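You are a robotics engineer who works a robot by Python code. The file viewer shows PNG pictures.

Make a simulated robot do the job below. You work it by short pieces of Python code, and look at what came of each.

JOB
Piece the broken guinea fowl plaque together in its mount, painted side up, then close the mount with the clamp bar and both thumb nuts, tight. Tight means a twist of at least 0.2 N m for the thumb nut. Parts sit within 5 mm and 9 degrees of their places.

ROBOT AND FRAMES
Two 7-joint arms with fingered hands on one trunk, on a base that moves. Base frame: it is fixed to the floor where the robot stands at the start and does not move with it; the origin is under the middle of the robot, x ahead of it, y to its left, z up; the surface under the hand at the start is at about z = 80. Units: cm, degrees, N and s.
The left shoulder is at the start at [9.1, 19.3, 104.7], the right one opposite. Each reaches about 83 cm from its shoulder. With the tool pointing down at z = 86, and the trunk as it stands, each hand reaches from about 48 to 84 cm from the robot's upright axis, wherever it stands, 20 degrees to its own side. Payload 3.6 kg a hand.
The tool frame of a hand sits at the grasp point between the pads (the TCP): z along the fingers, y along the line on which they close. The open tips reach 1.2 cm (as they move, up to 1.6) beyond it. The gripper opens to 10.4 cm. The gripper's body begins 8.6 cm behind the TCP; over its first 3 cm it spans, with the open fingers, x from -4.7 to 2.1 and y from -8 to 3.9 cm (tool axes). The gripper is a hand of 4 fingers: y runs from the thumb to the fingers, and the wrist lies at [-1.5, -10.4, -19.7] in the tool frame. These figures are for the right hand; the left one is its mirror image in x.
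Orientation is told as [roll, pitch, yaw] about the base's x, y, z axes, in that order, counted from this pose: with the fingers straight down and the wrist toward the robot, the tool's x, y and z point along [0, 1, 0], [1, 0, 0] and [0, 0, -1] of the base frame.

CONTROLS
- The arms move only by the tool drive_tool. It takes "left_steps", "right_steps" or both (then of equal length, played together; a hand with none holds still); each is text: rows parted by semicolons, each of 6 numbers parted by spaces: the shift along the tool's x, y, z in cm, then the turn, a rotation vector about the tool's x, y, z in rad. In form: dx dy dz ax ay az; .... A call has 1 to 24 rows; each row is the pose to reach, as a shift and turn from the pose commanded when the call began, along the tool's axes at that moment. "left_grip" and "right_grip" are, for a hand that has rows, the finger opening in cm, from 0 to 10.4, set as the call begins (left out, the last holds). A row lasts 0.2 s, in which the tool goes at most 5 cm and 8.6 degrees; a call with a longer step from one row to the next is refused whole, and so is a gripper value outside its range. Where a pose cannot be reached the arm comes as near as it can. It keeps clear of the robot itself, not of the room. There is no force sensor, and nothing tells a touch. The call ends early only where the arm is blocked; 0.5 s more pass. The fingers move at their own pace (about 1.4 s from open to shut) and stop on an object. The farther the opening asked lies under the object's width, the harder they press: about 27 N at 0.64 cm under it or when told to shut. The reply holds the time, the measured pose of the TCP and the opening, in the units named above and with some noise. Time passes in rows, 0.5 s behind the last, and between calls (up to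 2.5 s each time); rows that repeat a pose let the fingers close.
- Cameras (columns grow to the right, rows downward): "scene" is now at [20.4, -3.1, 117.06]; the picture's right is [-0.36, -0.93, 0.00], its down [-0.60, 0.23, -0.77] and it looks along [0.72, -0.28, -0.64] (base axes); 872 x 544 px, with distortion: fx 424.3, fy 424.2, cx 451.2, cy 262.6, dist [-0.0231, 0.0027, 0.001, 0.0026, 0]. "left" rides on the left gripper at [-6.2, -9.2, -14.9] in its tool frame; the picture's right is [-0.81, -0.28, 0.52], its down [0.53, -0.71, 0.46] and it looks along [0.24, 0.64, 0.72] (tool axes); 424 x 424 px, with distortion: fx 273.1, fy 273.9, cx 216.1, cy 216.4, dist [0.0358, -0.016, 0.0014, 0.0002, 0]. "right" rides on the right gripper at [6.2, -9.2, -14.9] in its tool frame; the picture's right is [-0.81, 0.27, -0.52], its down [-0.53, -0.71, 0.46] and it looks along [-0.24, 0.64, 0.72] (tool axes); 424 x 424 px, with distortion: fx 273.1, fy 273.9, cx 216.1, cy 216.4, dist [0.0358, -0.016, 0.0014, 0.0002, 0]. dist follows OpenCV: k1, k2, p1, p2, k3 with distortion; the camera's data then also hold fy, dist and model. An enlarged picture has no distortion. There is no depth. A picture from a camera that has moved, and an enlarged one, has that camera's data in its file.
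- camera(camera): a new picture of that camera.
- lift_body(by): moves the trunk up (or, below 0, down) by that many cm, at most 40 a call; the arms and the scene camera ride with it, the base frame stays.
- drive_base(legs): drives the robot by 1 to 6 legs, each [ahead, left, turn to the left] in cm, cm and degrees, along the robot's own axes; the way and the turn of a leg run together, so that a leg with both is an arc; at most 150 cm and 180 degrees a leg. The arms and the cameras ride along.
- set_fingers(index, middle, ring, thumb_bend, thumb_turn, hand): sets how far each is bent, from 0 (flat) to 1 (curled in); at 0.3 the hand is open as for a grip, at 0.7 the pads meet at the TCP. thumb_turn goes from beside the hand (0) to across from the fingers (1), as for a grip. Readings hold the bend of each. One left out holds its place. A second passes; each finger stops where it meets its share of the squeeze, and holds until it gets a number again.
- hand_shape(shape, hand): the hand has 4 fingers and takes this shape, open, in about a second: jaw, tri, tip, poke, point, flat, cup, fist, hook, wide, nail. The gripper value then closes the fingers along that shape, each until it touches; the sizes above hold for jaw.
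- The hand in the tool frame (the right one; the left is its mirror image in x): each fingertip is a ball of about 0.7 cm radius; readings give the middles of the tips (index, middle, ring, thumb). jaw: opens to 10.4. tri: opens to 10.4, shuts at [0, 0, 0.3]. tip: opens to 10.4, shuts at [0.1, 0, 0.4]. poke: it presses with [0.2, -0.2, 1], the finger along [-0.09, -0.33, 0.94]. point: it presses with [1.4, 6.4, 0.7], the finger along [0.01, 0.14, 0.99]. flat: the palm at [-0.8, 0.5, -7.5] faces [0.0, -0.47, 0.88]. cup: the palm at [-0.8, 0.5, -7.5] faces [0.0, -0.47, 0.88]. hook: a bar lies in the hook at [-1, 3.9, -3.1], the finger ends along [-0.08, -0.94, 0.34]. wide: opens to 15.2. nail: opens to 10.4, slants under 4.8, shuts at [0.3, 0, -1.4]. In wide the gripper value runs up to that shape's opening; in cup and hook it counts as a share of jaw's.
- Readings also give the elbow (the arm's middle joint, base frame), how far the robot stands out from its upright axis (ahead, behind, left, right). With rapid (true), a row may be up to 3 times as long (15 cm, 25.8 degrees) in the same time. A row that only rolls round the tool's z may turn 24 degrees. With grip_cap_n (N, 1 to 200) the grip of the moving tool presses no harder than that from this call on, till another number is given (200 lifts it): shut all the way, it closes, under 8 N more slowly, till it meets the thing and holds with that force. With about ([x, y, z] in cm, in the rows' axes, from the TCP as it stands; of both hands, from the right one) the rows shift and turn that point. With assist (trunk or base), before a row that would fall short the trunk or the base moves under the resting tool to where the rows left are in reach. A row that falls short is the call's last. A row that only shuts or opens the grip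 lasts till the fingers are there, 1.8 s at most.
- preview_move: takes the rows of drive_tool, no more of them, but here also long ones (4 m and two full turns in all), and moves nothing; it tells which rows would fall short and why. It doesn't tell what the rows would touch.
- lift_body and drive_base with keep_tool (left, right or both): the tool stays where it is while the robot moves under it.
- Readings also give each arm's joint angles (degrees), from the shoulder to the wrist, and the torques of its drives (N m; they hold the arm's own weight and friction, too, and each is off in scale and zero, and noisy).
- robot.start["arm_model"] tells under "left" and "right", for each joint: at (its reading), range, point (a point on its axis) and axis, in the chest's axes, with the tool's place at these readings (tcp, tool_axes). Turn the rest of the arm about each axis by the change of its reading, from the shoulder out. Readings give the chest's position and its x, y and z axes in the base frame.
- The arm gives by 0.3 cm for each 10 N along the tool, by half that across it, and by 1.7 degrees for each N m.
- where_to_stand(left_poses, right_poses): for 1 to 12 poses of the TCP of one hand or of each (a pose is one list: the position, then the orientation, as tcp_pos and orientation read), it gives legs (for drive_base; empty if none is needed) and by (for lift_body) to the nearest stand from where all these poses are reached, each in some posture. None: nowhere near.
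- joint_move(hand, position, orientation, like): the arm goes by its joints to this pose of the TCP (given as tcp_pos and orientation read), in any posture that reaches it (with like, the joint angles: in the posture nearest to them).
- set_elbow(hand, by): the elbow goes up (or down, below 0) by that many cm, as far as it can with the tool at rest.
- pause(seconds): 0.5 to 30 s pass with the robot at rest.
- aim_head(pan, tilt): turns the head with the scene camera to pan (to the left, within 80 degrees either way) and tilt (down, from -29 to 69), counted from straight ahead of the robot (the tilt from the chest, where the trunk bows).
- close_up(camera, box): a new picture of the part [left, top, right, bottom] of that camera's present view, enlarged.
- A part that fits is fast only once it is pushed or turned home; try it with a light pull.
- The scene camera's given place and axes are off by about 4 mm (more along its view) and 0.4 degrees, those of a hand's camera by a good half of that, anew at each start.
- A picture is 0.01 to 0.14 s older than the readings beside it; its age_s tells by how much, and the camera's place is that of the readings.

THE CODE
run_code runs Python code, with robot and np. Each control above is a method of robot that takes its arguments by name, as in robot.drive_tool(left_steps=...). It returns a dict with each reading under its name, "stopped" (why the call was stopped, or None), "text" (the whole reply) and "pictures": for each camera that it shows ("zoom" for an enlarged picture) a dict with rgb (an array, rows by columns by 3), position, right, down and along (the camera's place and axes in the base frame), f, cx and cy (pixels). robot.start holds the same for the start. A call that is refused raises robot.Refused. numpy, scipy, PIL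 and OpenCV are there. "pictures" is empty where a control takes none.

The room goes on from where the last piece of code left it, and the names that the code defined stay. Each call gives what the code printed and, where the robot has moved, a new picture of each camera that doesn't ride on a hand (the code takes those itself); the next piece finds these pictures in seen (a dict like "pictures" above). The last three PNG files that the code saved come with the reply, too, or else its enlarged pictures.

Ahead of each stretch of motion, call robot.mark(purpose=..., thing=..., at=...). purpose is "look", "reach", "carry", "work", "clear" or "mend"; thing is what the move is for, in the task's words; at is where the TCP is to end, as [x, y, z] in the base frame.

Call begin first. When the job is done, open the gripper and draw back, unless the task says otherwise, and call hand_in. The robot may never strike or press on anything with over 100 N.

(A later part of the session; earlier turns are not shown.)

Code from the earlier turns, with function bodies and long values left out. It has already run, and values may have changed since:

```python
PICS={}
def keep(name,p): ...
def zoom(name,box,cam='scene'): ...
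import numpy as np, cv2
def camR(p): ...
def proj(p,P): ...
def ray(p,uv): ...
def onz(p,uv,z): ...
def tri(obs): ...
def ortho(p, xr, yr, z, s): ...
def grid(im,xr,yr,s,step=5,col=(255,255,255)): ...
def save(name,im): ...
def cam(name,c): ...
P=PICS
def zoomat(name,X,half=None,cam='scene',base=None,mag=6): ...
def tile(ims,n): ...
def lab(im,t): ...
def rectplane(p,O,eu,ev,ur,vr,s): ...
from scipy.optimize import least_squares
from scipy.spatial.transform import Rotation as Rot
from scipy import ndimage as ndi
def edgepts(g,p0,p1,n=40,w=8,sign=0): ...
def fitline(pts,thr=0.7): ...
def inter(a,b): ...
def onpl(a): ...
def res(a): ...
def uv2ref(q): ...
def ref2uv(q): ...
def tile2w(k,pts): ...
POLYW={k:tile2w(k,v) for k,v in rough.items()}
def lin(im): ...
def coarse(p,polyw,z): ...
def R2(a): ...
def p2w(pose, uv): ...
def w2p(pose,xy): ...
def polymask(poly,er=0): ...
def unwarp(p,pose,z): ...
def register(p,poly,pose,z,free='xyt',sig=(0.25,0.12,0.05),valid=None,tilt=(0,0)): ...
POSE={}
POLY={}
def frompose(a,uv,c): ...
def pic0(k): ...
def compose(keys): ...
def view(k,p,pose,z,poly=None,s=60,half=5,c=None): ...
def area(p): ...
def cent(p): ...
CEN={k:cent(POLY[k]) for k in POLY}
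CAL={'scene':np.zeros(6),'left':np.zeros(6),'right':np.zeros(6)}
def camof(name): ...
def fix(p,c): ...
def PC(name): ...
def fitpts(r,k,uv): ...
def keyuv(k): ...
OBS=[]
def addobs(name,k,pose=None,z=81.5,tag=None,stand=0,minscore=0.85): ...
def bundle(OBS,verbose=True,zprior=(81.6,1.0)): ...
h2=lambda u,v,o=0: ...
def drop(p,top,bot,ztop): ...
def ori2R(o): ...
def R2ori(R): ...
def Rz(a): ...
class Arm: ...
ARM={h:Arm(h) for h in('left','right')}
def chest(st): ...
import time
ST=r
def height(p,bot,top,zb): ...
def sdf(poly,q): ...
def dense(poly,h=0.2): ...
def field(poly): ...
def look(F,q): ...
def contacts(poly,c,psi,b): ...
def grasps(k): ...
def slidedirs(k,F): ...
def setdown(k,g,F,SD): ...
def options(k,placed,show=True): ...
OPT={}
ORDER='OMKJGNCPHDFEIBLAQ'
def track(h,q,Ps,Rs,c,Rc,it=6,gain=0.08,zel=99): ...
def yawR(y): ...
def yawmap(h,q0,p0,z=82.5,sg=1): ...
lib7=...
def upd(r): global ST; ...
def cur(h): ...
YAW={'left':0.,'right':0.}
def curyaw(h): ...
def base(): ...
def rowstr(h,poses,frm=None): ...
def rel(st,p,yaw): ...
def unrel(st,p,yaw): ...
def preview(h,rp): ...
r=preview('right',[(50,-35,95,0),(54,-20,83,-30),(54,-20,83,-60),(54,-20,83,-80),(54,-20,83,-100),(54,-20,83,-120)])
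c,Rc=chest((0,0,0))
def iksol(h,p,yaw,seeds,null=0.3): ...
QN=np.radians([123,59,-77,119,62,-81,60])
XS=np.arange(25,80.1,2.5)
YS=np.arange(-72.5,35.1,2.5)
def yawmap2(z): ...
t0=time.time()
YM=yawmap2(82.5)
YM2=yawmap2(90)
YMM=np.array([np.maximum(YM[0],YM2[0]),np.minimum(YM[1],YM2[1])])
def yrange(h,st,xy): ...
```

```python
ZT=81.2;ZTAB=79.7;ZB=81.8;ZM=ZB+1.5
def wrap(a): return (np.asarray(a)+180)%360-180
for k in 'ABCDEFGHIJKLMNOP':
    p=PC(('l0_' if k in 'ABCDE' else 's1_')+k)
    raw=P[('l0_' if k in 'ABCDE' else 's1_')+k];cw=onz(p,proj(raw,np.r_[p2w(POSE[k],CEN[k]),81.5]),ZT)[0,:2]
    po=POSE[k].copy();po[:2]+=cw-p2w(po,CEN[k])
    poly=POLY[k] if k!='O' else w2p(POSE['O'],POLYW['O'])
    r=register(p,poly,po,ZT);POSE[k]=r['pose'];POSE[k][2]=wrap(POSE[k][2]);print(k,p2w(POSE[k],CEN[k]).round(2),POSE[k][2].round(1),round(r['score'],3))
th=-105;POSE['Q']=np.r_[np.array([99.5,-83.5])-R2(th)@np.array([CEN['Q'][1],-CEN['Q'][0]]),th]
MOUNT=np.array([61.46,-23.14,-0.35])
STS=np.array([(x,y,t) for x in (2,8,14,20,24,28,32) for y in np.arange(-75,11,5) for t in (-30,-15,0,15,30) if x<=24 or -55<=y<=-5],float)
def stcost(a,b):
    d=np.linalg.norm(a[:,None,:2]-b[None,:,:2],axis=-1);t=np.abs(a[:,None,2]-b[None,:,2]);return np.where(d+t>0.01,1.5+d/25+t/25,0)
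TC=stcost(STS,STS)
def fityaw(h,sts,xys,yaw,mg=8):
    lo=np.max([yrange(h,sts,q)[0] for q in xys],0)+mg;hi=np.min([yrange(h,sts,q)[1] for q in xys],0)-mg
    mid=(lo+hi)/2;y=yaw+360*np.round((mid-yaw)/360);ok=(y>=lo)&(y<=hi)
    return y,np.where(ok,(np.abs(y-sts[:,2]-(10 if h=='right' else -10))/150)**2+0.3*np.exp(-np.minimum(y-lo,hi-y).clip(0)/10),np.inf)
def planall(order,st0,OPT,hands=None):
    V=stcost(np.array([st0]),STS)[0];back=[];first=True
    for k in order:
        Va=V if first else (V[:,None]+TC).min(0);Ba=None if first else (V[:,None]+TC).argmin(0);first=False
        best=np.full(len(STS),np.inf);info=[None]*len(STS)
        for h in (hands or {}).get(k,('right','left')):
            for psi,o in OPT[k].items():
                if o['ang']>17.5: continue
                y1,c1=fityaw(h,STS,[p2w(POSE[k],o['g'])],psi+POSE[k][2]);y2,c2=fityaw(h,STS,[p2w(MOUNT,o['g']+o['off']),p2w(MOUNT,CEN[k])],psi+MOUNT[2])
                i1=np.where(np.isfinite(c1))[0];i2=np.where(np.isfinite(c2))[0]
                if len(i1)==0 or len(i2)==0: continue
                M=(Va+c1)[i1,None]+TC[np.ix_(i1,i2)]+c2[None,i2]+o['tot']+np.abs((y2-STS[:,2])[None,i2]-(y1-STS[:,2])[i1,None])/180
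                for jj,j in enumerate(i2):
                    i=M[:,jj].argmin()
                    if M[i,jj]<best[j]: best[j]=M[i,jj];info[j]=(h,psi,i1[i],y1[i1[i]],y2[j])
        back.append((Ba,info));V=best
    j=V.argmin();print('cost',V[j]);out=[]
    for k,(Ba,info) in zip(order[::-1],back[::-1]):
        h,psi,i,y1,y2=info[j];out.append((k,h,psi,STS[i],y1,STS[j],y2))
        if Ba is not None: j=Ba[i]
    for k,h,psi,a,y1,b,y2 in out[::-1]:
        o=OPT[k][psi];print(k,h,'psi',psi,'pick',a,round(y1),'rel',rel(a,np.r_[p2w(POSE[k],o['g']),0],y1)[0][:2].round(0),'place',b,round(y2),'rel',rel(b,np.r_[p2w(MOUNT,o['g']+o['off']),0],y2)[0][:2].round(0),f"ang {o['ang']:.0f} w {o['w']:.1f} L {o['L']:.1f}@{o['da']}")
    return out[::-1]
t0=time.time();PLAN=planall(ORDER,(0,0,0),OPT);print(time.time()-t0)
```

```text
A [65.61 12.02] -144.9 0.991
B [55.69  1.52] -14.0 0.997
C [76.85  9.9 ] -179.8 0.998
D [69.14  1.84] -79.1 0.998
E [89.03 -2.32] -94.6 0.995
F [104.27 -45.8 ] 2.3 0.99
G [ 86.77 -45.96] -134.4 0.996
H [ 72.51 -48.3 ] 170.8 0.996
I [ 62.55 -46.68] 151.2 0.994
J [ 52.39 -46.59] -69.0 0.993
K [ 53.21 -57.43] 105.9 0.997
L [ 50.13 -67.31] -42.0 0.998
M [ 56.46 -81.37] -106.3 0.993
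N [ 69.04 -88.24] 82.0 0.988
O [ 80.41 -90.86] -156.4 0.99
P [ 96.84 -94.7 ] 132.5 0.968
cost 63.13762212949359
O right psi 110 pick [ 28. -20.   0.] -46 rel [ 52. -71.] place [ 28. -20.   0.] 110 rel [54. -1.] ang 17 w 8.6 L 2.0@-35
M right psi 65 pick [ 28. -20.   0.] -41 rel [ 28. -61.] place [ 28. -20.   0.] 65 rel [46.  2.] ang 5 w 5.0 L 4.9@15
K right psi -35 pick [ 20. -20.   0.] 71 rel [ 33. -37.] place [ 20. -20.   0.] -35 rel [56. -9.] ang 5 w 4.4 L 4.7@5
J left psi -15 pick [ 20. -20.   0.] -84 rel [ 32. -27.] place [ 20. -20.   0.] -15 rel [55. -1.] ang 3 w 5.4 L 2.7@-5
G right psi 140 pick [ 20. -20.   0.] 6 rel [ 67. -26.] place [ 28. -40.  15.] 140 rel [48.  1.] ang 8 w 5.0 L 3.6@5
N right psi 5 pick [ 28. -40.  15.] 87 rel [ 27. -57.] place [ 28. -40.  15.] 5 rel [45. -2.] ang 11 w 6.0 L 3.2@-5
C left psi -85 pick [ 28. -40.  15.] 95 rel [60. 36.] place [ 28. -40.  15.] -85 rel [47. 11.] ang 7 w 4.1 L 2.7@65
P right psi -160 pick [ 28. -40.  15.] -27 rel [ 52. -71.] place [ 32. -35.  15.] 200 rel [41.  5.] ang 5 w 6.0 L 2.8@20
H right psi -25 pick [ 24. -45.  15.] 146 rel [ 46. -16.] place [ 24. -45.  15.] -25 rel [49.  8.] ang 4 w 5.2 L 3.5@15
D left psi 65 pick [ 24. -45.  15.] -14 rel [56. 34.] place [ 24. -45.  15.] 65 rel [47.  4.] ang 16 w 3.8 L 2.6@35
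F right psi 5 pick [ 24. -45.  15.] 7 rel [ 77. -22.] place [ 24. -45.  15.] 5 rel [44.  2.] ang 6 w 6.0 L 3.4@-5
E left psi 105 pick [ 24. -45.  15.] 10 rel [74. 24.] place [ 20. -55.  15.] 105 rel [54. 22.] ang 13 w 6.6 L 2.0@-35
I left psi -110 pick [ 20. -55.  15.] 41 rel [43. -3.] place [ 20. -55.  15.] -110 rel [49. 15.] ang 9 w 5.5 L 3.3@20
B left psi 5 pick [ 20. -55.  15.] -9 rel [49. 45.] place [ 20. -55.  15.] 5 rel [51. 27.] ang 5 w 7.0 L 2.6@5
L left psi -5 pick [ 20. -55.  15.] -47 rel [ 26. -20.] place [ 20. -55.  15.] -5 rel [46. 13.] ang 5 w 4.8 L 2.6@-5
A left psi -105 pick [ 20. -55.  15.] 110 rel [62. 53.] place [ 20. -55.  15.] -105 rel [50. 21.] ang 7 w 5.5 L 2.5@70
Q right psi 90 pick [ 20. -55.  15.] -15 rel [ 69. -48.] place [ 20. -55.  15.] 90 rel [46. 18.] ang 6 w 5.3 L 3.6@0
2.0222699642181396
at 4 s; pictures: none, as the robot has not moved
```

```python
XX,YY=np.meshgrid(XS,YS,indexing='ij')
badz=(YY>15)|((XX<40)&(YY>-35))|(YY<-66)|((XX<30)&(YY>-50))
YMM[0][badz]=999;YMM[1][badz]=-999
for k in OPT:
    for o in OPT[k].values(): o['tot']=o['cost']+0.3*o['L']+max(0,o['ang']-12)*0.25+max(0,o['w']-6.5)*0.7
PLAN=planall(ORDER,(0,0,0),OPT)
for od in ('OMKJGNCPHDFEIBLAQ','OMCKJGNPHDEBFILAQ','OKMJGNPCHDFEIBLAQ'):
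    if od==ORDER: continue
    O2={k:options(k,od[:i],False) for i,k in enumerate(od)}
    for k in O2:
        for o in O2[k].values(): o['tot']=o['cost']+0.3*o['L']+max(0,o['ang']-12)*0.25+max(0,o['w']-6.5)*0.7
    print(od,[k for k in O2 if not O2[k]])
    if all(O2.values()): planall(od,(0,0,0),O2)
```

```text
cost 73.46518330697828
O right psi 170 pick [ 32. -30.   0.] 14 rel [ 48. -61.] place [ 32. -30.  15.] 170 rel [49. -5.] ang 9 w 5.2 L 2.4@-5
M right psi 65 pick [  8. -30.  15.] -41 rel [ 33. -62.] place [  8. -30.  15.] 65 rel [67. -5.] ang 5 w 5.0 L 4.9@15
K right psi -35 pick [  8. -30.  15.] 71 rel [ 37. -38.] place [  8. -30.  15.] -35 rel [ 66. -17.] ang 5 w 4.4 L 4.7@5
J left psi -15 pick [  8. -45.  15.] -84 rel [ 42. -13.] place [ 28. -50.  15.] -15 rel [53. 16.] ang 3 w 5.4 L 2.7@-5
G right psi 140 pick [ 28. -50.  15.] 6 rel [ 58. -11.] place [ 28. -50.  15.] 140 rel [50. 11.] ang 8 w 5.0 L 3.6@5
N right psi 10 pick [ 28. -50.  15.] 92 rel [ 30. -48.] place [ 28. -50.  15.] 10 rel [47.  7.] ang 7 w 6.0 L 3.5@-5
C left psi -85 pick [ 28. -50.  15.] 95 rel [63. 45.] place [ 28. -50.  15.] -85 rel [50. 21.] ang 7 w 4.1 L 2.7@65
P right psi -160 pick [ 28. -50.  15.] -27 rel [ 55. -61.] place [ 32. -35.  15.] 200 rel [41.  5.] ang 5 w 6.0 L 2.8@20
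H right psi -25 pick [ 24. -40.  15.] 146 rel [ 45. -21.] place [ 24. -40.  15.] -25 rel [47.  3.] ang 4 w 5.2 L 3.5@15
D left psi -25 pick [ 24. -40.  15.] -104 rel [54. 29.] place [ 24. -40.  15.] -25 rel [46.  1.] ang 13 w 5.0 L 2.7@-25
F right psi -5 pick [ 24. -40.  15.] -3 rel [ 76. -26.] place [ 24. -40.  15.] -5 rel [43. -3.] ang 11 w 5.9 L 2.7@-5
E left psi 105 pick [ 24. -40.  15.] 10 rel [72. 20.] place [ 14. -50.  15.] 105 rel [59. 16.] ang 13 w 6.6 L 2.0@-35
I right psi -20 pick [ 14. -50.  15.] 131 rel [48. -9.] place [ 14. -50.  15.] -20 rel [54. 10.] ang 9 w 3.3 L 2.6@-10
B left psi 0 pick [ 14. -50.  15.] -14 rel [53. 39.] place [ 14. -50.  15.] 0 rel [56. 21.] ang 5 w 7.0 L 2.6@5
L left psi -5 pick [  8. -65.  15.] -47 rel [ 40. -13.] place [  8. -65.  15.] -5 rel [60. 19.] ang 5 w 4.8 L 2.6@-5
A left psi -100 pick [ 24. -50.  15.] 115 rel [57. 49.] place [ 24. -50.  15.] -100 rel [44. 17.] ang 0 w 5.5 L 2.5@70
Q right psi 90 pick [ 24. -50.  15.] -15 rel [ 64. -52.] place [ 24. -50.  15.] 90 rel [41. 15.] ang 6 w 5.3 L 3.6@0
OMCKJGNPHDEBFILAQ []
cost 73.70987917267428
O right psi 110 pick [ 28. -30.   0.] -46 rel [ 52. -61.] place [ 28. -30.   0.] 110 rel [54.  9.] ang 17 w 8.6 L 2.0@-35
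M right psi 65 pick [ 28. -30.   0.] -41 rel [ 28. -51.] place [ 28. -30.   0.] 65 rel [46. 12.] ang 5 w 5.0 L 4.9@15
C left psi 100 pick [ 28. -30.   0.] -80 rel [49. 40.] place [  8. -50.   0.] 100 rel [63. 33.] ang 10 w 4.1 L 2.7@65
K left psi -40 pick [  8. -50.   0.] 66 rel [45. -7.] place [  8. -50.   0.] -40 rel [68. 21.] ang 7 w 4.3 L 5.2@5
J left psi -15 pick [  8. -50.   0.] -84 rel [44.  3.] place [ 28. -50.  15.] -15 rel [53. 16.] ang 3 w 5.4 L 2.7@-5
G right psi 140 pick [ 28. -50.  15.] 6 rel [ 58. -11.] place [ 28. -50.  15.] 140 rel [50. 11.] ang 8 w 5.0 L 3.6@5
N right psi 10 pick [ 28. -50.  15.] 92 rel [ 30. -48.] place [ 28. -50.  15.] 10 rel [47.  7.] ang 7 w 6.0 L 3.5@-5
P right psi -160 pick [ 28. -50.  15.] -27 rel [ 55. -61.] place [ 32. -45.  30.] 200 rel [46.  3.] ang 5 w 6.0 L 2.8@20
H right psi -25 pick [ 28. -50.  30.] 146 rel [ 40. -21.] place [ 28. -50.  30.] -25 rel [48.  1.] ang 4 w 5.2 L 3.5@15
D left psi 65 pick [ 28. -50.  30.] -14 rel [61. 24.] place [ 28. -50.  30.] 65 rel [45. -2.] ang 16 w 3.8 L 2.6@35
E left psi 105 pick [ 28. -50.  30.] 10 rel [77. 11.] place [ 28. -50.  30.] 105 rel [49.  7.] ang 13 w 6.6 L 2.0@-35
B left psi 5 pick [ 28. -50.  30.] -9 rel [50. 31.] place [ 28. -50.  30.] 5 rel [47. 13.] ang 5 w 7.0 L 2.6@5
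F right psi 5 pick [ 28. -50.  30.] 7 rel [ 68. -35.] place [  2. -35.  30.] 5 rel [ 57. -29.] ang 6 w 6.0 L 3.4@-5
I right psi -20 pick [  2. -35.  30.] 131 rel [ 47. -40.] place [  2. -35.  30.] -20 rel [ 58. -23.] ang 9 w 3.3 L 2.6@-10
L right psi -5 pick [  2. -35.  30.] -47 rel [ 26. -52.] place [  2. -35.  30.] -5 rel [ 53. -26.] ang 5 w 4.8 L 2.6@-5
A left psi -100 pick [ 28. -50.  30.] 115 rel [64. 35.] place [ 28. -50.  30.] -100 rel [44.  7.] ang 0 w 5.5 L 2.5@70
Q right psi 90 pick [ 28. -50.  30.] -15 rel [ 45. -65.] place [ 28. -50.  30.] 90 rel [40.  6.] ang 6 w 5.3 L 3.6@0
OKMJGNPCHDFEIBLAQ []
cost 74.58381215291739
O right psi 170 pick [ 32. -30.   0.] 14 rel [ 48. -61.] place [ 32. -30.  15.] 170 rel [49. -5.] ang 9 w 5.2 L 2.4@-5
K right psi -35 pick [  8. -30.  15.] 71 rel [ 37. -38.] place [  8. -30.  15.] -35 rel [ 66. -17.] ang 5 w 4.4 L 4.7@5
M right psi 65 pick [  8. -30.  15.] -41 rel [ 33. -62.] place [  8. -30.  15.] 65 rel [67. -5.] ang 5 w 5.0 L 4.9@15
J left psi -15 pick [  8. -45.  15.] -84 rel [ 42. -13.] place [ 28. -55.  15.] -15 rel [54. 21.] ang 3 w 5.4 L 2.7@-5
G left psi 70 pick [ 28. -55.  15.] -64 rel [59. -6.] place [ 28. -55.  15.] 70 rel [52. 13.] ang 13 w 5.3 L 3.5@45
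N right psi 10 pick [ 28. -55.  15.] 92 rel [ 31. -43.] place [ 28. -55.  15.] 10 rel [48. 12.] ang 7 w 6.0 L 3.5@-5
P right psi -90 pick [ 28. -55.  15.] 43 rel [ 56. -56.] place [ 20. -20.   0.] -90 rel [53.  1.] ang 8 w 4.8 L 0.6@-25
C left psi -175 pick [ 20. -20.   0.] 5 rel [57. 30.] place [ 28. -15.   0.] -175 rel [41.  0.] ang 7 w 7.5 L 3.0@5
H right psi 155 pick [ 28. -15.   0.] -34 rel [ 45. -33.] place [ 28. -15.   0.] 155 rel [ 42. -10.] ang 10 w 4.9 L 3.1@15
D left psi -30 pick [ 28. -15.   0.] -109 rel [41. 17.] place [ 28. -15.   0.] -30 rel [ 40. -11.] ang 11 w 5.1 L 2.7@-25
F right psi -5 pick [ 28. -15.   0.] -3 rel [ 76. -31.] place [ 20. -10.   0.] -5 rel [ 47. -21.] ang 11 w 5.9 L 2.7@-5
E right psi 105 pick [ 20. -10.   0.] 10 rel [69.  8.] place [ 20. -10.   0.] 105 rel [ 47. -10.] ang 13 w 6.6 L 2.0@-35
I right psi -20 pick [  8. -25.   0.] 131 rel [ 55. -22.] place [  8. -25.   0.] -20 rel [56. -1.] ang 9 w 3.3 L 2.6@-10
B left psi 0 pick [  8. -25.   0.] -14 rel [48. 27.] place [  8. -25.   0.] 0 rel [54. 10.] ang 5 w 7.0 L 2.6@5
L right psi -5 pick [  8. -25.   0.] -47 rel [ 42. -42.] place [  8. -25.   0.] -5 rel [53. -6.] ang 5 w 4.8 L 2.6@-5
A left psi 75 pick [  8. -25.   0.] -70 rel [58. 37.] place [  8. -25.   0.] 75 rel [55.  3.] ang 5 w 5.4 L 2.5@70
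Q right psi 90 pick [ 24. -50.  15.] -15 rel [ 64. -52.] place [ 24. -50.  15.] 90 rel [41. 15.] ang 6 w 5.3 L 3.6@0
at 4 s; pictures: none, as the robot has not moved
```

```python
lib8=r'''
def mlen(d,v=4.4,w=7.8): return np.maximum(np.linalg.norm(d[...,:3],axis=-1)/v,np.abs(d[...,3])/w)
def path(vias,rad=4.0,v=4.4,w=7.8,acc=0.4,dec=0.3,n=None):
    V=np.array(vias,float);pts=[V[0]];rad=np.broadcast_to(rad,(max(len(V)-2,0),))
    for i in range(1,len(V)-1):
        a=V[i-1]-V[i];b=V[i+1]-V[i];la=mlen(a)*4.4;lb=mlen(b)*4.4
        fa=min(rad[i-1]/max(la,1e-6),0.6 if i==1 else 0.5);fb=min(rad[i-1]*2/max(lb,1e-6),0.5) if i==1 and len(V)>3 else min(rad[i-1]/max(lb,1e-6),0.6 if i==len(V)-2 else 0.5)
        if i==len(V)-2 and i>1: fa=min(rad[i-1]*2/max(la,1e-6),0.5)
        t=np.linspace(0,1,15)[:,None];pts+=list(V[i]+a*fa*(1-t)**2+b*fb*t**2)
    pts.append(V[-1]);pts=np.array(pts);s=np.r_[0,np.cumsum(mlen(np.diff(pts,axis=0),v,w))+1e-9*np.arange(1,len(pts))];L=s[-1]
    for m in range(n or 1,200):
        i=np.arange(m);sp=np.minimum(1,np.minimum(acc*(i+1),dec*(m-i)))
        if sp.sum()>=L: break
    u=np.cumsum(sp)/sp.sum()*L
    return np.stack([np.interp(u,s,pts[:,j]) for j in range(4)],1)
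def here(h): return np.r_[cur(h)[0],curyaw(h)]
LOG=[]
def play(W,grip=None,cap=None,check=True,quiet=False):
    """W: {hand:(N,4) world rows}"""
    n=max(len(w) for w in W.values());W={h:np.vstack([w]+[w[-1:]]*(n-len(w))) for h,w in W.items()}
    nc=int(np.ceil(n/24));cuts=np.round(np.linspace(0,n,nc+1)).astype(int)
    if check:
        for h,w in W.items():
            ii=np.unique(np.round(np.linspace(0,n-1,min(n,24))).astype(int))
            t=robot.preview_move(**{h+'_steps':rowstr(h,[(q[:3],yawR(q[3])) for q in w[ii]])})['text']
            if 'every row is in reach' not in t: raise RuntimeError(h+': '+t)
    for a,b in zip(cuts[:-1],cuts[1:]):
        kw={}
        for h,w in W.items():
            kw[h+'_steps']=rowstr(h,[(q[:3],yawR(q[3])) for q in w[a:b]])
            if grip and h in grip and a==0: kw[h+'_grip']=float(grip[h])
        if cap is not None and a==0: kw['grip_cap_n']=cap
        r=upd(robot.drive_tool(**kw));LOG.append(r)
        for h,w in W.items(): YAW[h]=w[b-1,3]-base()[2]
        if r.get('stopped'): raise RuntimeError(r['stopped'])
    if not quiet:
        for h,w in W.items(): print(f"t={r['time']} {h} rows {n} at",r[h+'_tcp_pos'],r[h+'_orientation'],'err',(here(h)-w[-1]).round(2),'open',r[h+'_opening'])
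    return r
def state(h): print({k[len(h)+1:]:ST[k] for k in ST if k.startswith(h+'_') and k!=h+'_shape'},'base',ST['robot x, y, heading'],'chest',ST['chest position'],'t',ST['time'])
def goto(st):
    b=base();d=R2(-b[2])@(np.array(st[:2])-b[:2]);dt=st[2]-b[2]
    if abs(dt)>0.5:
        a=np.radians(dt);M=np.array([[np.sin(a),-(1-np.cos(a))],[1-np.cos(a),np.sin(a)]])/a;d=np.linalg.solve(M,d)
    r=upd(robot.drive_base(legs=[[float(d[0]),float(d[1]),float(dt)]]));print('base',r['robot x, y, heading'],'t',r['time'],'chest',r['chest position']);return r
def tips(h):
    p,R=cur(h);return np.array(ST[h+'_fingertips'])@R.T+p
'''
open('lib8.py','w').write(lib8);exec(lib8)
S1=np.array([32,-30,10.])
o=OPT['O'][170];g=p2w(POSE['O'],o['g']);yw=170+POSE['O'][2]
pr,yr_=rel(S1,np.r_[g,100],yw);print(g,yw,pr,yr_,o['w'],o['b'])
q=iksol('right',pr,yr_,[np.degrees(QN),[90,80,-60,70,60,-60,60]]);q=iksol('right',pr-[0,0,19],yr_,np.degrees(q))
b=base();pw,yw2=unrel(b,pr,yr_);print(pw,yw2)
```

```text
[ 80.35242061 -90.66475997] 13.609865717890273 [ 37.08351367 -68.13943568 100.        ] 3.6098657178902727 5.1570836844352215 -0.20000000000000018
[ 97.  95. -31.  55.  99. -89. -40.] 0.0 [  9. -51. 108.]
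[ 81.  99. -24.  55. 108. -84. -41.] 0.0 [  9. -50. 109.]
[121. 102. -96.  64. 124. -56. -53.] 0.0 [  6. -50. 105.]
[121. 102. -96.  64. 124. -56. -53.] 0.0 [  6. -50. 105.]
[ 36.86238288 -68.12460899 100.        ] 3.7098657178902728
at 4 s; pictures: none, as the robot has not moved
```

```python
robot.mark(purpose="reach",thing="top shard of the plaque",at=[float(g[0]),float(g[1]),81.5])
r=upd(robot.joint_move(hand='right',position=[float(v) for v in pw],orientation=[0,0,float(yw2)],like=[112,95,-55,55,105,-80,-45]))
state('right')
```

```text
{'tcp_pos': [36.92, -68.28, 100.03], 'orientation': [0.1, -0.2, 3.4], 'opening': 10.19, 'bend': [0.31, 0.3, 0.95, 0.3, 0.97], 'fingertips': [[0.94, 5.81, 0.23], [-0.82, 5.94, 0.28], [-2.52, -0.68, -5.5], [0.01, -6.04, 0.26]], 'joint angles': [94.1, 93.9, -23.7, 53.9, 96.1, -91.3, -40.3], 'joint torques': [3.99, 9.39, 5.31, 2.53, 0.37, 0.33, 0.06], 'elbow': [10.01, -50.68, 106.82]} base [-0.34, -0.05, 0.1] chest [7.63, -0.04, 105.1] t 6.4
at 6 s; pictures: scene
```

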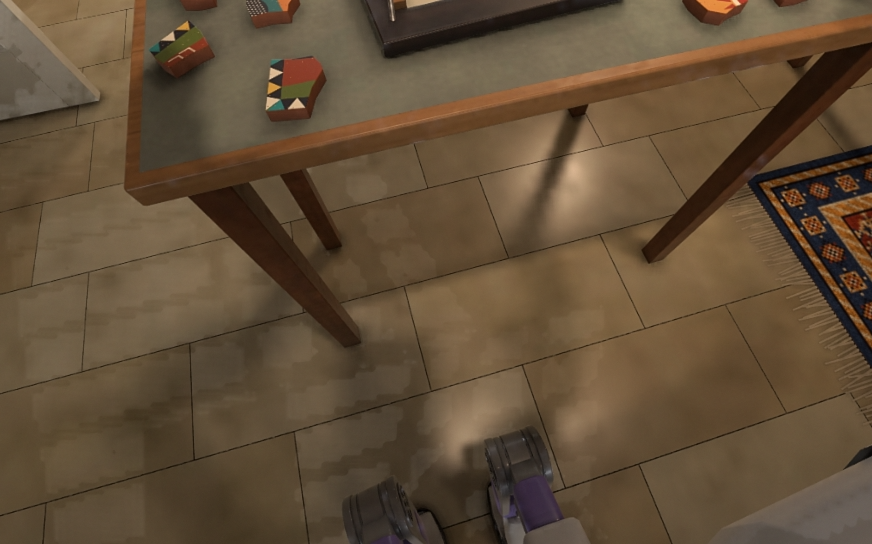

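```python
gp=p2w(MOUNT,o['g']+o['off']);p2,y2=rel(S1,np.r_[gp,83.6],170+MOUNT[2]);print(p2,y2)
a=[*pr[:2]]
print(preview('right',[(*a,81.5,yr_),(*a,98,yr_),(50,-30,98,80),(*p2[:2],92,y2),(*p2,y2),(p2[0]+2.5,p2[1],85,y2)])['text'])
print(preview('left',[(42,38,102,-10)])['text'])
state('left')
```

```text
[49.08169066 -0.8723742  83.6       ] 159.65
every row is in reach
right fingertips at the last pose, as now bent (base frame): [[45.0, 0.5, 84.5], [45.5, 2.2, 84.4], [52.3, 1.5, 90.3], [56.4, -2.7, 84.6]]
every row is in reach
left fingertips at the last pose, as now bent (base frame): [[47.2, 36.4, 101.7], [47.6, 38.1, 101.6], [48.0, 39.7, 102.0], [35.8, 39.0, 101.8]]
{'tcp_pos': [49.51, 6.78, 108.6], 'orientation': [0.0, 0.0, 0.0], 'opening': 10.35, 'bend': [0.3, 0.3, 0.3, 0.3, 0.97], 'fingertips': [[-0.61, 5.83, 0.32], [1.11, 5.97, 0.4], [2.77, 5.92, 0.01], [0.0, -6.0, 0.21]], 'joint angles': [138.5, 28.3, -56.5, 108.0, 74.5, -115.8, 69.7], 'joint torques': [14.49, -0.79, 5.23, -0.67, -0.63, 0.29, -0.09], 'elbow': [36.83, 31.85, 111.64]} base [-0.34, -0.05, 0.1] chest [7.63, -0.04, 105.1] t 6.4
at 6 s; pictures: scene
```

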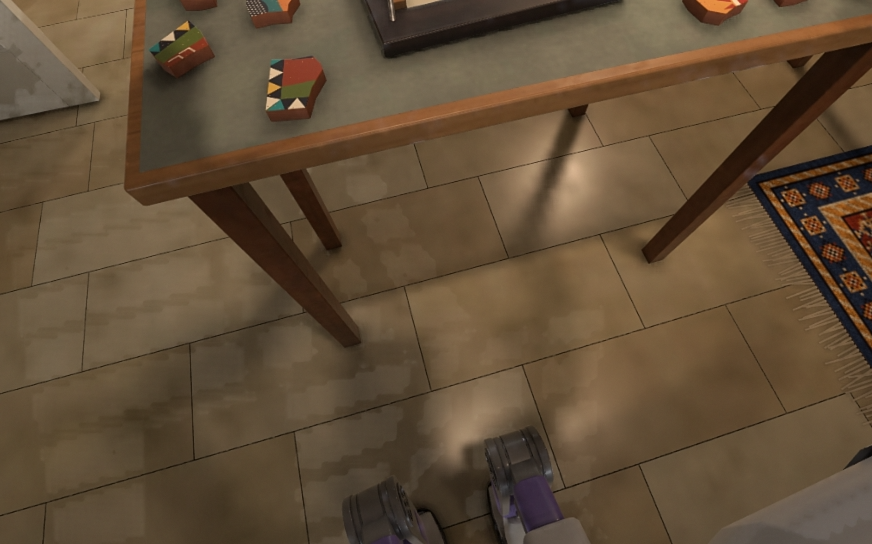

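```python
goto(S1)
state('right');print(ST['stands out'],ST['head pan, tilt'])
p=cam('r2','right');p2_=cam('s3','scene');cam('l2','left')
save('a',cv2.resize(np.hstack([P['l2']['rgb'],p['rgb']]),None,fx=2,fy=2,interpolation=cv2.INTER_CUBIC))
```

```text
base [32.43, -29.87, 9.8] t 9.9 chest [39.84, -28.68, 105.27]
{'tcp_pos': [80.3, -90.74, 100.15], 'orientation': [-0.2, -0.2, 13.3], 'opening': 10.19, 'bend': [0.31, 0.3, 0.95, 0.3, 0.97], 'fingertips': [[0.94, 5.81, 0.23], [-0.82, 5.94, 0.28], [-2.52, -0.68, -5.5], [0.01, -6.04, 0.26]], 'joint angles': [94.0, 94.0, -23.9, 54.2, 96.2, -91.3, -40.1], 'joint torques': [4.71, 10.3, 4.99, 2.12, 0.54, 0.47, 0.0], 'elbow': [50.62, -77.71, 106.98]} base [32.43, -29.87, 9.8] chest [39.84, -28.68, 105.27] t 9.9
[57.1, 29.0, 39.2, 75.4] [-20.1, 65.9]
at 10 s; pictures: scene, a.png
```

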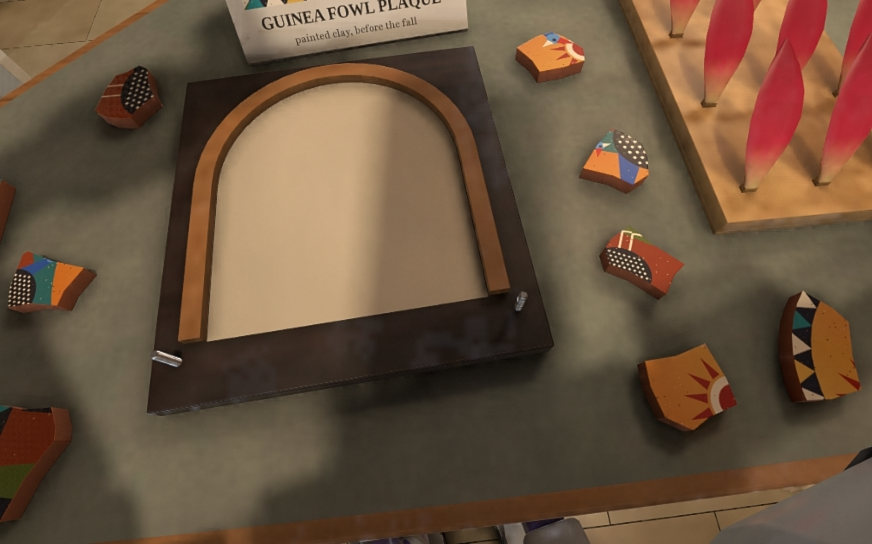

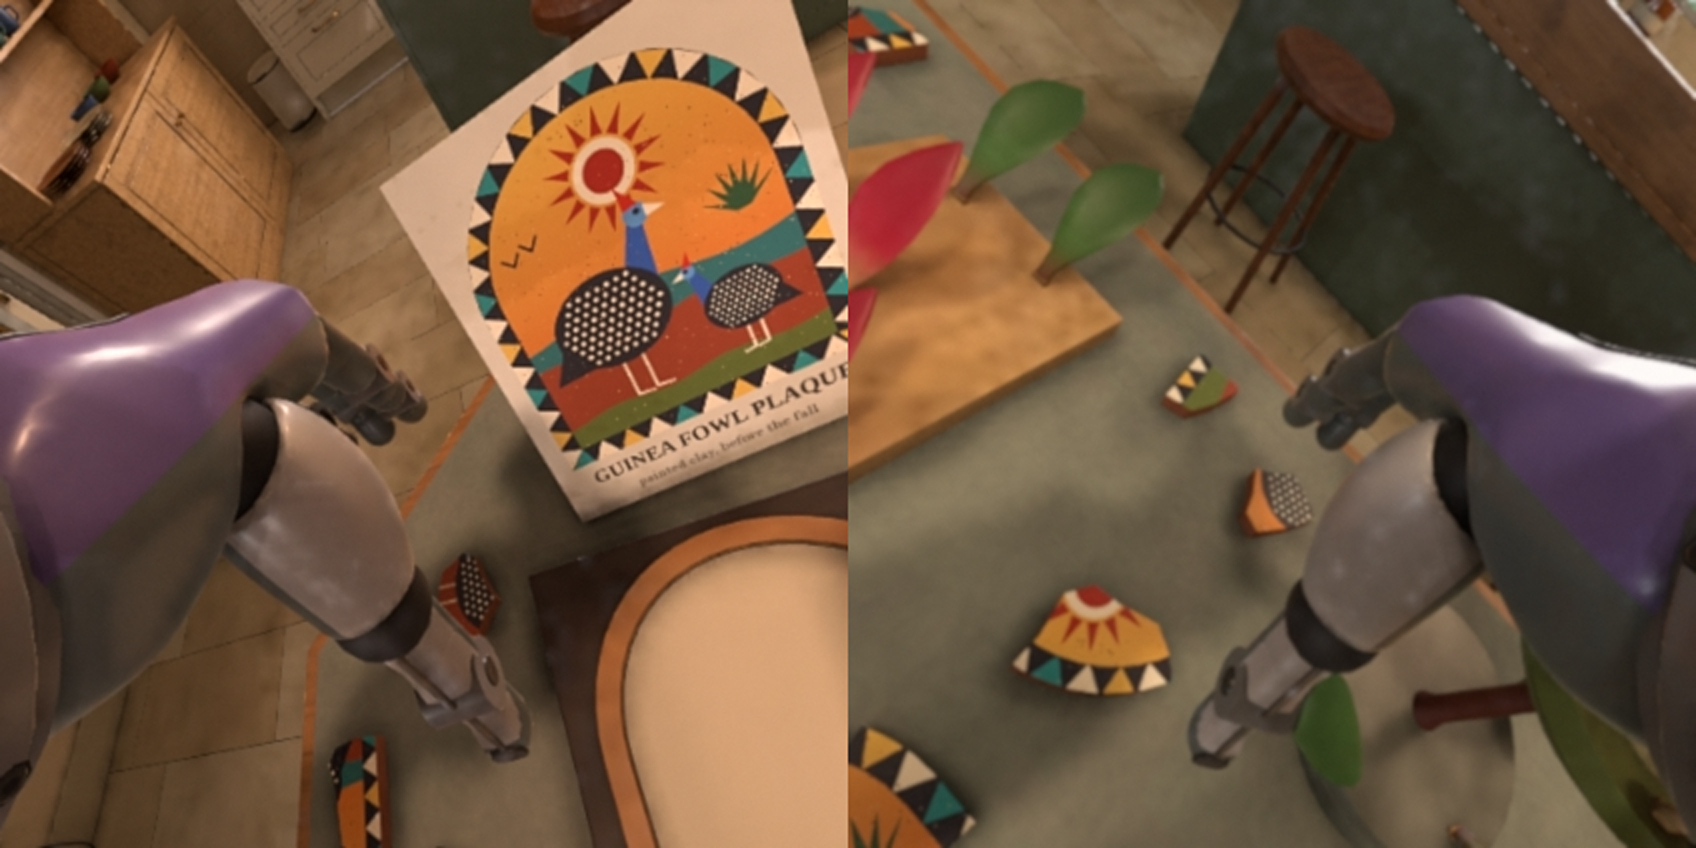

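```python
def cw(k): return p2w(POSE[k],CEN[k])
for k in 'DEGHIJK':
    zoomat('s3_'+k,[*cw(k),81],base=PC('s3'),mag=4);print('was',cw(k).round(2),POSE[k][2].round(2));addobs('s3_'+k,k,z=ZT,stand=1)
for k in 'OPQ': zoomat('r2_'+k,[*cw(k),81],cam='right',base=PC('r2'),mag=5)
for k in 'OP':
    print('was',cw(k).round(2),POSE[k][2].round(2));r=addobs('r2_'+k,k,z=ZT,stand=1)
x,y=cw('Q');a=ortho(PC('r2_Q'),(x-5,x+5),(y-5,y+5),ZT,60);print(x,y)
save('a',np.hstack([a,view('O',PC('r2_O'),POSE['O'],ZT,POLY['O']),view('P',PC('r2_P'),POSE['P'],ZT,POLY['P'])]))
save('b',np.hstack([cv2.resize(P['s1']['rgb'][20:200,380:560],(720,720),interpolation=cv2.INTER_CUBIC),cv2.resize(P['s0']['rgb'][0:180,692:872],(720,720),interpolation=cv2.INTER_CUBIC)]))
```

```text
was [69.14  1.84] -79.11
s3_D D [68.91  2.1 ] -78.98 s 1.0058 [-0.004  0.001] score 0.997 1.0
was [89.03 -2.32] -94.63
s3_E E [88.75 -2.25] -94.72 s 1.0038 [ 0.001 -0.   ] score 0.996 1.0
was [ 86.77 -45.96] -134.37
s3_G G [ 86.54 -45.83] -134.41 s 1.0062 [-0.002  0.004] score 0.999 1.0
was [ 72.51 -48.3 ] 170.84
s3_H H [ 72.5  -48.34] 170.85 s 1.0045 [0.    0.001] score 0.996 1.0
was [ 62.55 -46.68] 151.19
s3_I I [ 62.23 -46.41] 151.22 s 1.0031 [0.002 0.003] score 0.995 1.0
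was [ 52.39 -46.59] -68.97
s3_J J [ 51.94 -46.28] -68.75 s 0.9985 [0.009 0.003] score 0.991 1.0
was [ 53.21 -57.43] 105.86
s3_K K [ 53.16 -56.81] 106.03 s 1.0033 [ 0.004 -0.001] score 0.996 1.0
was [ 80.41 -90.86] -156.39
r2_O O [ 79.45 -90.49] -156.44 s 1.003 [0.012 0.007] score 0.993 0.98
was [ 96.84 -94.7 ] 132.53
r2_P P [ 96.25 -93.77] 132.53 s 1.0031 [-0.002  0.004] score 0.992 1.0
99.5 -83.5
at 10 s; pictures: a.png, b.png
```

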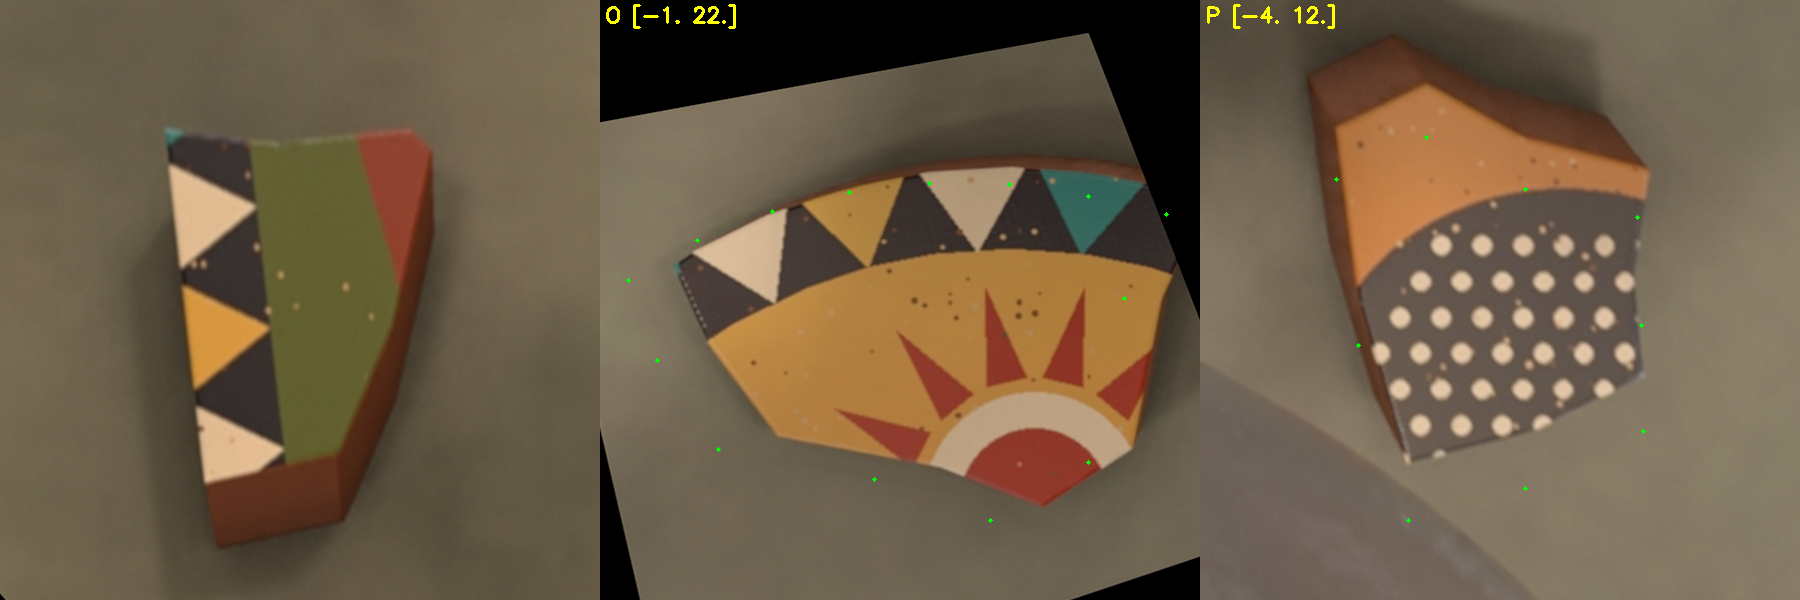

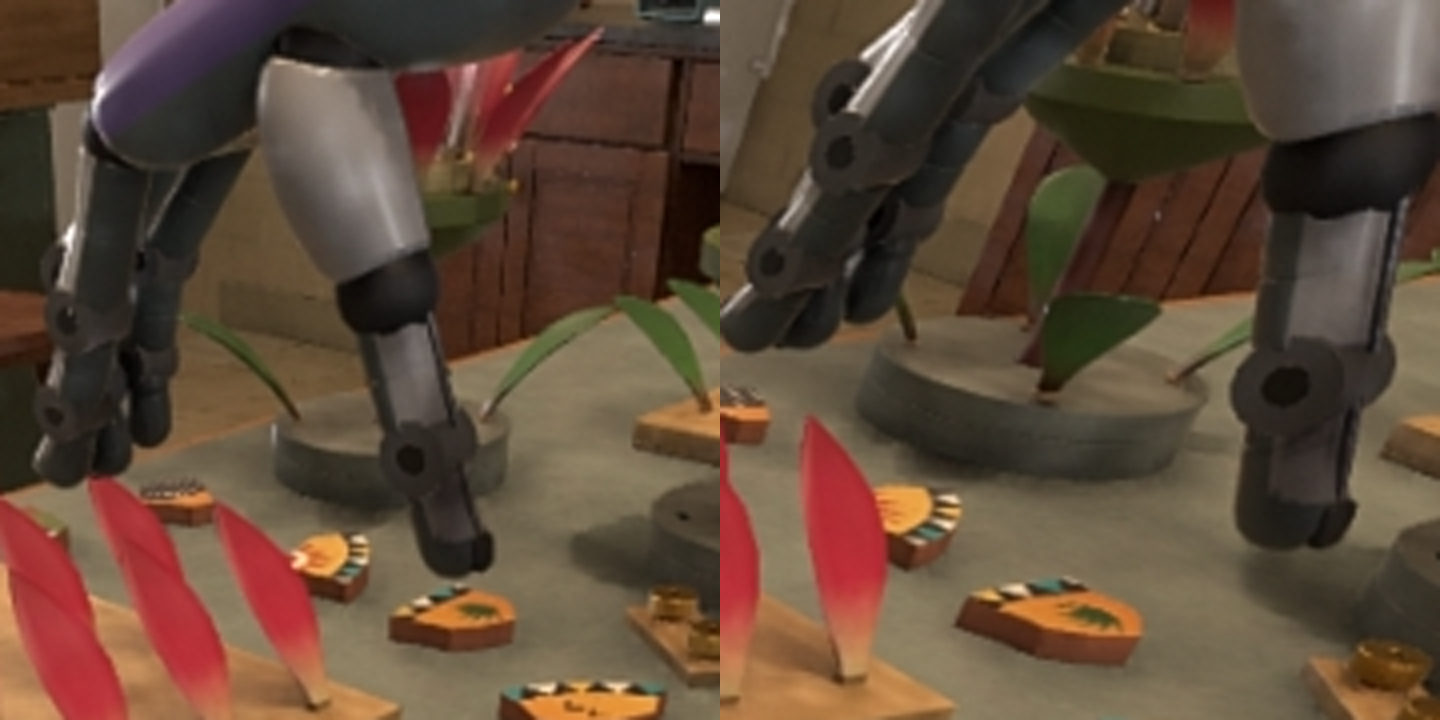

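```python
th=-83.7;cq=np.array([99.5+5-185/60*0-3.0*0,0]);
qw=np.array([99.5+5-130/60,-83.5+5-166/60])  # bottom-left corner of Q
POSE['Q']=np.r_[qw-R2(th)@np.array([0.05,0.75]),th]
r=addobs('r2_Q','Q',z=ZT,stand=1);POSE['Q']=r['pose']
addobs('s1_P','P',z=ZT)
def standfix(p,s,o):
    q=dict(p);R=Rz(s[2]);q['position']=R@(p['position']-o)+o+[s[0],s[1],0]
    for k in('right','down','along'): q[k]=R@p[k]
    return q
STO={1:np.array([32.4,-29.9,0])}
def bundle(OBS,verbose=True,ssd=(0.5,0.5,0.4)):
    tags=sorted({o['tag'] for o in OBS});sts=sorted({o['stand'] for o in OBS}-{0});n0=20+3*len(sts)
    x0=[np.concatenate([CAL[c] for c in ('scene','left','right')]),[ZT,1.0],np.zeros(3*len(sts))]
    for t in tags:
        o=[o for o in OBS if o['tag']==t][0];w=onz(PC(o['name']),o['px'],ZT+o.get('dz',0))[:,:2];d=w[0]+w[1]-w[2]-w[3]
        x0.append([*w.mean(0),np.degrees(np.arctan2(d[1],d[0]))])
    x0=np.concatenate(x0)
    def f(x,rep=False):
        cal=dict(zip(('scene','left','right'),x[:18].reshape(3,6)));z,sc=x[18:20];r=[]
        for o in OBS:
            q=x[n0+3*tags.index(o['tag']):][:3];d=(keyuv(o['k'])-CEN[o['k']])*sc
            w=np.c_[np.stack([d[:,1],-d[:,0]],-1)@R2(q[2]).T+q[:2],np.full(4,z+o.get('dz',0))]
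            p=fix(PICS[o['name']],cal[camof(o['name'])])
            if o['stand']: p=standfix(p,x[20+3*sts.index(o['stand']):][:3],STO[o['stand']])
            e=(proj(p,w)-o['px'])/p['f']*np.linalg.norm(w[0]-p['position'])
            m=e.mean(0);r+= [m/0.04,((e-m)/0.008).ravel()]
            if rep: print(o['name'],o['tag'],m.round(2),np.abs(e-m).max().round(3),end=' | ')
        r+=[x[0:3]/0.3,x[3:6]/np.array([.3,.3,.5]),x[6:9]/0.18,x[9:12]/0.2,x[12:15]/0.18,x[15:18]/0.2,[(z-81.5)/1,(sc-1)/0.003],(x[20:n0].reshape(-1,3)/ssd).ravel()]
        return np.concatenate(r)
    so=least_squares(f,x0,loss='soft_l1',f_scale=2)
    sd=np.sqrt(np.diag(np.linalg.inv(so.jac.T@so.jac)))
    if verbose: f(so.x,True)
    print('\n',so.x[:18].reshape(3,6).round(3),'\nsd',sd[:18].reshape(3,6).round(2),so.x[18:20],sd[18:20],'\nstands',so.x[20:n0].reshape(-1,3).round(2),sd[20:n0].round(2),'cost',so.cost)
    return so.x,dict(zip(tags,so.x[n0:].reshape(-1,3)))
x,TG=bundle(OBS)
x2,TG2=bundle(OBS,ssd=(0.03,0.03,0.03))
for k in TG: print(k,cw(k).round(2),TG[k].round(2),TG2[k].round(2))
```

```text
r2_Q Q [100.22 -83.85] -83.57 s 0.9982 [ 0.008 -0.001] score 0.998 1.0
s1_P P [ 96.86 -94.45] 132.54 s 1.0031 [0. 0.] score 0.969 1.0
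s0_L1 A [-0.  0.] 0.006 | s0_L1 B [0.   0.02] 0.005 | s0_L2 C [ 0.   -0.01] 0.005 | s0_L2 D [ 0. -0.] 0.006 | s0_L2 E [ 0.01 -0.01] 0.001 | s0_R1 F [ 0.01 -0.01] 0.003 | s0_R1 G [0.01 0.  ] 0.005 | s0_R1 H [0.01 0.  ] 0.003 | s0_R1 I [ 0.01 -0.  ] 0.003 | s0_right J [ 0.01 -0.02] 0.01 | s0_right K [-0.  0.] 0.014 | s0_right L [-0.  0.] 0.006 | s0_right M [-0.    0.02] 0.014 | s0_right N [-0.  0.] 0.005 | s1_F F [-0.02 -0.02] 0.001 | s1_G G [-0.01 -0.  ] 0.005 | s1_H H [-0.01  0.01] 0.003 | s1_I I [ 0.01 -0.  ] 0.001 | s1_J J [-0.01 -0.02] 0.017 | s1_K K [-0.   -0.01] 0.003 | s1_L L [ 0.   -0.01] 0.005 | s1_M M [ 0. -0.] 0.007 | s1_N N [-0.   -0.03] 0.002 | l0_A A [-0.01  0.01] 0.005 | l0_B B [0.01 0.02] 0.006 | l0_C C [-0.   -0.01] 0.004 | l0_D D [ 0. -0.] 0.003 | l0_E E [ 0.   -0.01] 0.002 | r0_E E [-0.    0.01] 0.005 | r0_F F [0.01 0.02] 0.012 | r0_G G [-0.02  0.  ] 0.005 | r0_I I [-0.01 -0.01] 0.002 | r0_J J [ 0.01 -0.03] 0.008 | r0_L L [-0.01  0.  ] 0.006 | r0_M M [-0.    0.02] 0.01 | s3_D D [-0.02  0.01] 0.01 | s3_E E [-0.01  0.  ] 0.003 | s3_G G [0.01 0.01] 0.007 | s3_H H [-0.    0.02] 0.004 | s3_I I [0.   0.01] 0.002 | s3_J J [ 0.01 -0.03] 0.017 | s3_K K [-0.01  0.  ] 0.007 | r2_O O [-0.01  0.02] 0.006 | r2_P P [0.04 0.01] 0.003 | r2_Q Q [ 0.01 -0.  ] 0.008 | s1_P P [-0.01  0.09] 0.004 | 
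 [[ 0.112  0.259  0.158  0.062  0.055  0.625]
 [-0.071 -0.002 -0.1    0.273  0.113  0.037]
 [ 0.151  0.299 -0.301 -0.122 -0.176 -0.421]] 
sd [[0.02 0.04 0.04 0.06 0.1  0.07]
 [0.09 0.1  0.08 0.13 0.1  0.09]
 [0.05 0.05 0.05 0.1  0.1  0.09]] [81.35973453  0.99783699] [0.11491889 0.00198729] 
stands [[ 0.13 -0.12  0.02]] [0.08 0.06 0.03] cost 60.43561086243194
s0_L1 A [-0.  0.] 0.006 | s0_L1 B [0.   0.02] 0.005 | s0_L2 C [ 0.   -0.01] 0.005 | s0_L2 D [-0. -0.] 0.005 | s0_L2 E [ 0.   -0.01] 0.001 | s0_R1 F [ 0.   -0.01] 0.003 | s0_R1 G [0.01 0.  ] 0.005 | s0_R1 H [0. 0.] 0.003 | s0_R1 I [ 0. -0.] 0.003 | s0_right J [ 0.   -0.02] 0.01 | s0_right K [-0.    0.01] 0.015 | s0_right L [-0.  0.] 0.006 | s0_right M [-0.    0.02] 0.014 | s0_right N [-0.  0.] 0.005 | s1_F F [-0.02 -0.02] 0.001 | s1_G G [-0.01 -0.  ] 0.005 | s1_H H [-0.01  0.01] 0.003 | s1_I I [ 0. -0.] 0.002 | s1_J J [-0.01 -0.02] 0.017 | s1_K K [-0.   -0.01] 0.003 | s1_L L [ 0.   -0.01] 0.005 | s1_M M [ 0. -0.] 0.007 | s1_N N [-0.01 -0.03] 0.002 | l0_A A [-0.    0.01] 0.005 | l0_B B [0.01 0.02] 0.006 | l0_C C [-0.   -0.01] 0.004 | l0_D D [ 0. -0.] 0.003 | l0_E E [-0.   -0.01] 0.002 | r0_E E [-0.    0.01] 0.005 | r0_F F [0.01 0.02] 0.012 | r0_G G [-0.02  0.  ] 0.006 | r0_I I [-0.01 -0.  ] 0.001 | r0_J J [ 0.01 -0.02] 0.008 | r0_L L [-0.01  0.01] 0.006 | r0_M M [-0.    0.02] 0.01 | s3_D D [-0.02  0.01] 0.01 | s3_E E [-0.01 -0.  ] 0.004 | s3_G G [0.01 0.01] 0.007 | s3_H H [0.   0.02] 0.004 | s3_I I [0.01 0.01] 0.002 | s3_J J [ 0.02 -0.03] 0.017 | s3_K K [-0.01  0.  ] 0.007 | r2_O O [-0.01  0.02] 0.006 | r2_P P [ 0.04 -0.02] 0.003 | r2_Q Q [ 0.01 -0.01] 0.008 | s1_P P [0.02 0.07] 0.003 | 
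 [[ 0.112  0.234  0.129  0.101  0.068  0.599]
 [-0.084 -0.023 -0.129  0.339  0.154 -0.021]
 [ 0.185  0.282 -0.333 -0.207 -0.154 -0.503]] 
sd [[0.02 0.03 0.03 0.06 0.09 0.07]
 [0.08 0.1  0.07 0.12 0.1  0.07]
 [0.04 0.05 0.04 0.09 0.1  0.06]] [81.47427721  0.99477514] [0.07780571 0.00123892] 
stands [[ 0.01 -0.02  0.01]] [0.03 0.03 0.02] cost 62.35085765613033
A [65.61 12.02] [  65.38   11.92 -144.98] [  65.22   11.82 -145.01]
B [55.69  1.52] [ 55.49   1.47 -14.03] [ 55.35   1.41 -14.07]
C [76.85  9.9 ] [  76.58    9.77 -179.82] [  76.39    9.67 -179.86]
D [69.14  1.84] [ 68.89   1.76 -79.14] [ 68.71   1.69 -79.19]
E [89.03 -2.32] [ 88.68  -2.4  -94.69] [ 88.44  -2.46 -94.74]
F [104.27 -45.8 ] [103.82 -45.69   2.21] [103.49 -45.63   2.17]
G [ 86.77 -45.96] [  86.38  -45.81 -134.42] [  86.11  -45.74 -134.46]
H [ 72.51 -48.3 ] [ 72.17 -48.11 170.82] [ 71.94 -48.02 170.77]
I [ 62.55 -46.68] [ 62.28 -46.53 151.13] [ 62.09 -46.43 151.09]
J [ 52.39 -46.59] [ 52.19 -46.45 -68.95] [ 52.02 -46.35 -68.99]
K [ 53.21 -57.43] [ 52.99 -57.22 105.91] [ 52.81 -57.08 105.87]
L [ 50.13 -67.31] [ 49.91 -67.05 -41.99] [ 49.74 -66.89 -42.03]
M [ 56.46 -81.37] [  56.17  -81.02 -106.46] [  55.97  -80.82 -106.51]
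N [ 69.04 -88.24] [ 68.72 -87.92  81.86] [ 68.47 -87.7   81.82]
O [ 80.41 -90.86] [  79.78  -90.23 -156.55] [  79.5   -90.08 -156.61]
P [ 96.84 -94.7 ] [ 96.11 -94.07 132.45] [ 95.79 -93.91 132.41]
Q [ 99.79 -83.35] [ 99.65 -83.42 -83.56] [ 99.31 -83.32 -83.62]
at 10 s; pictures: none, as the robot has not moved
```

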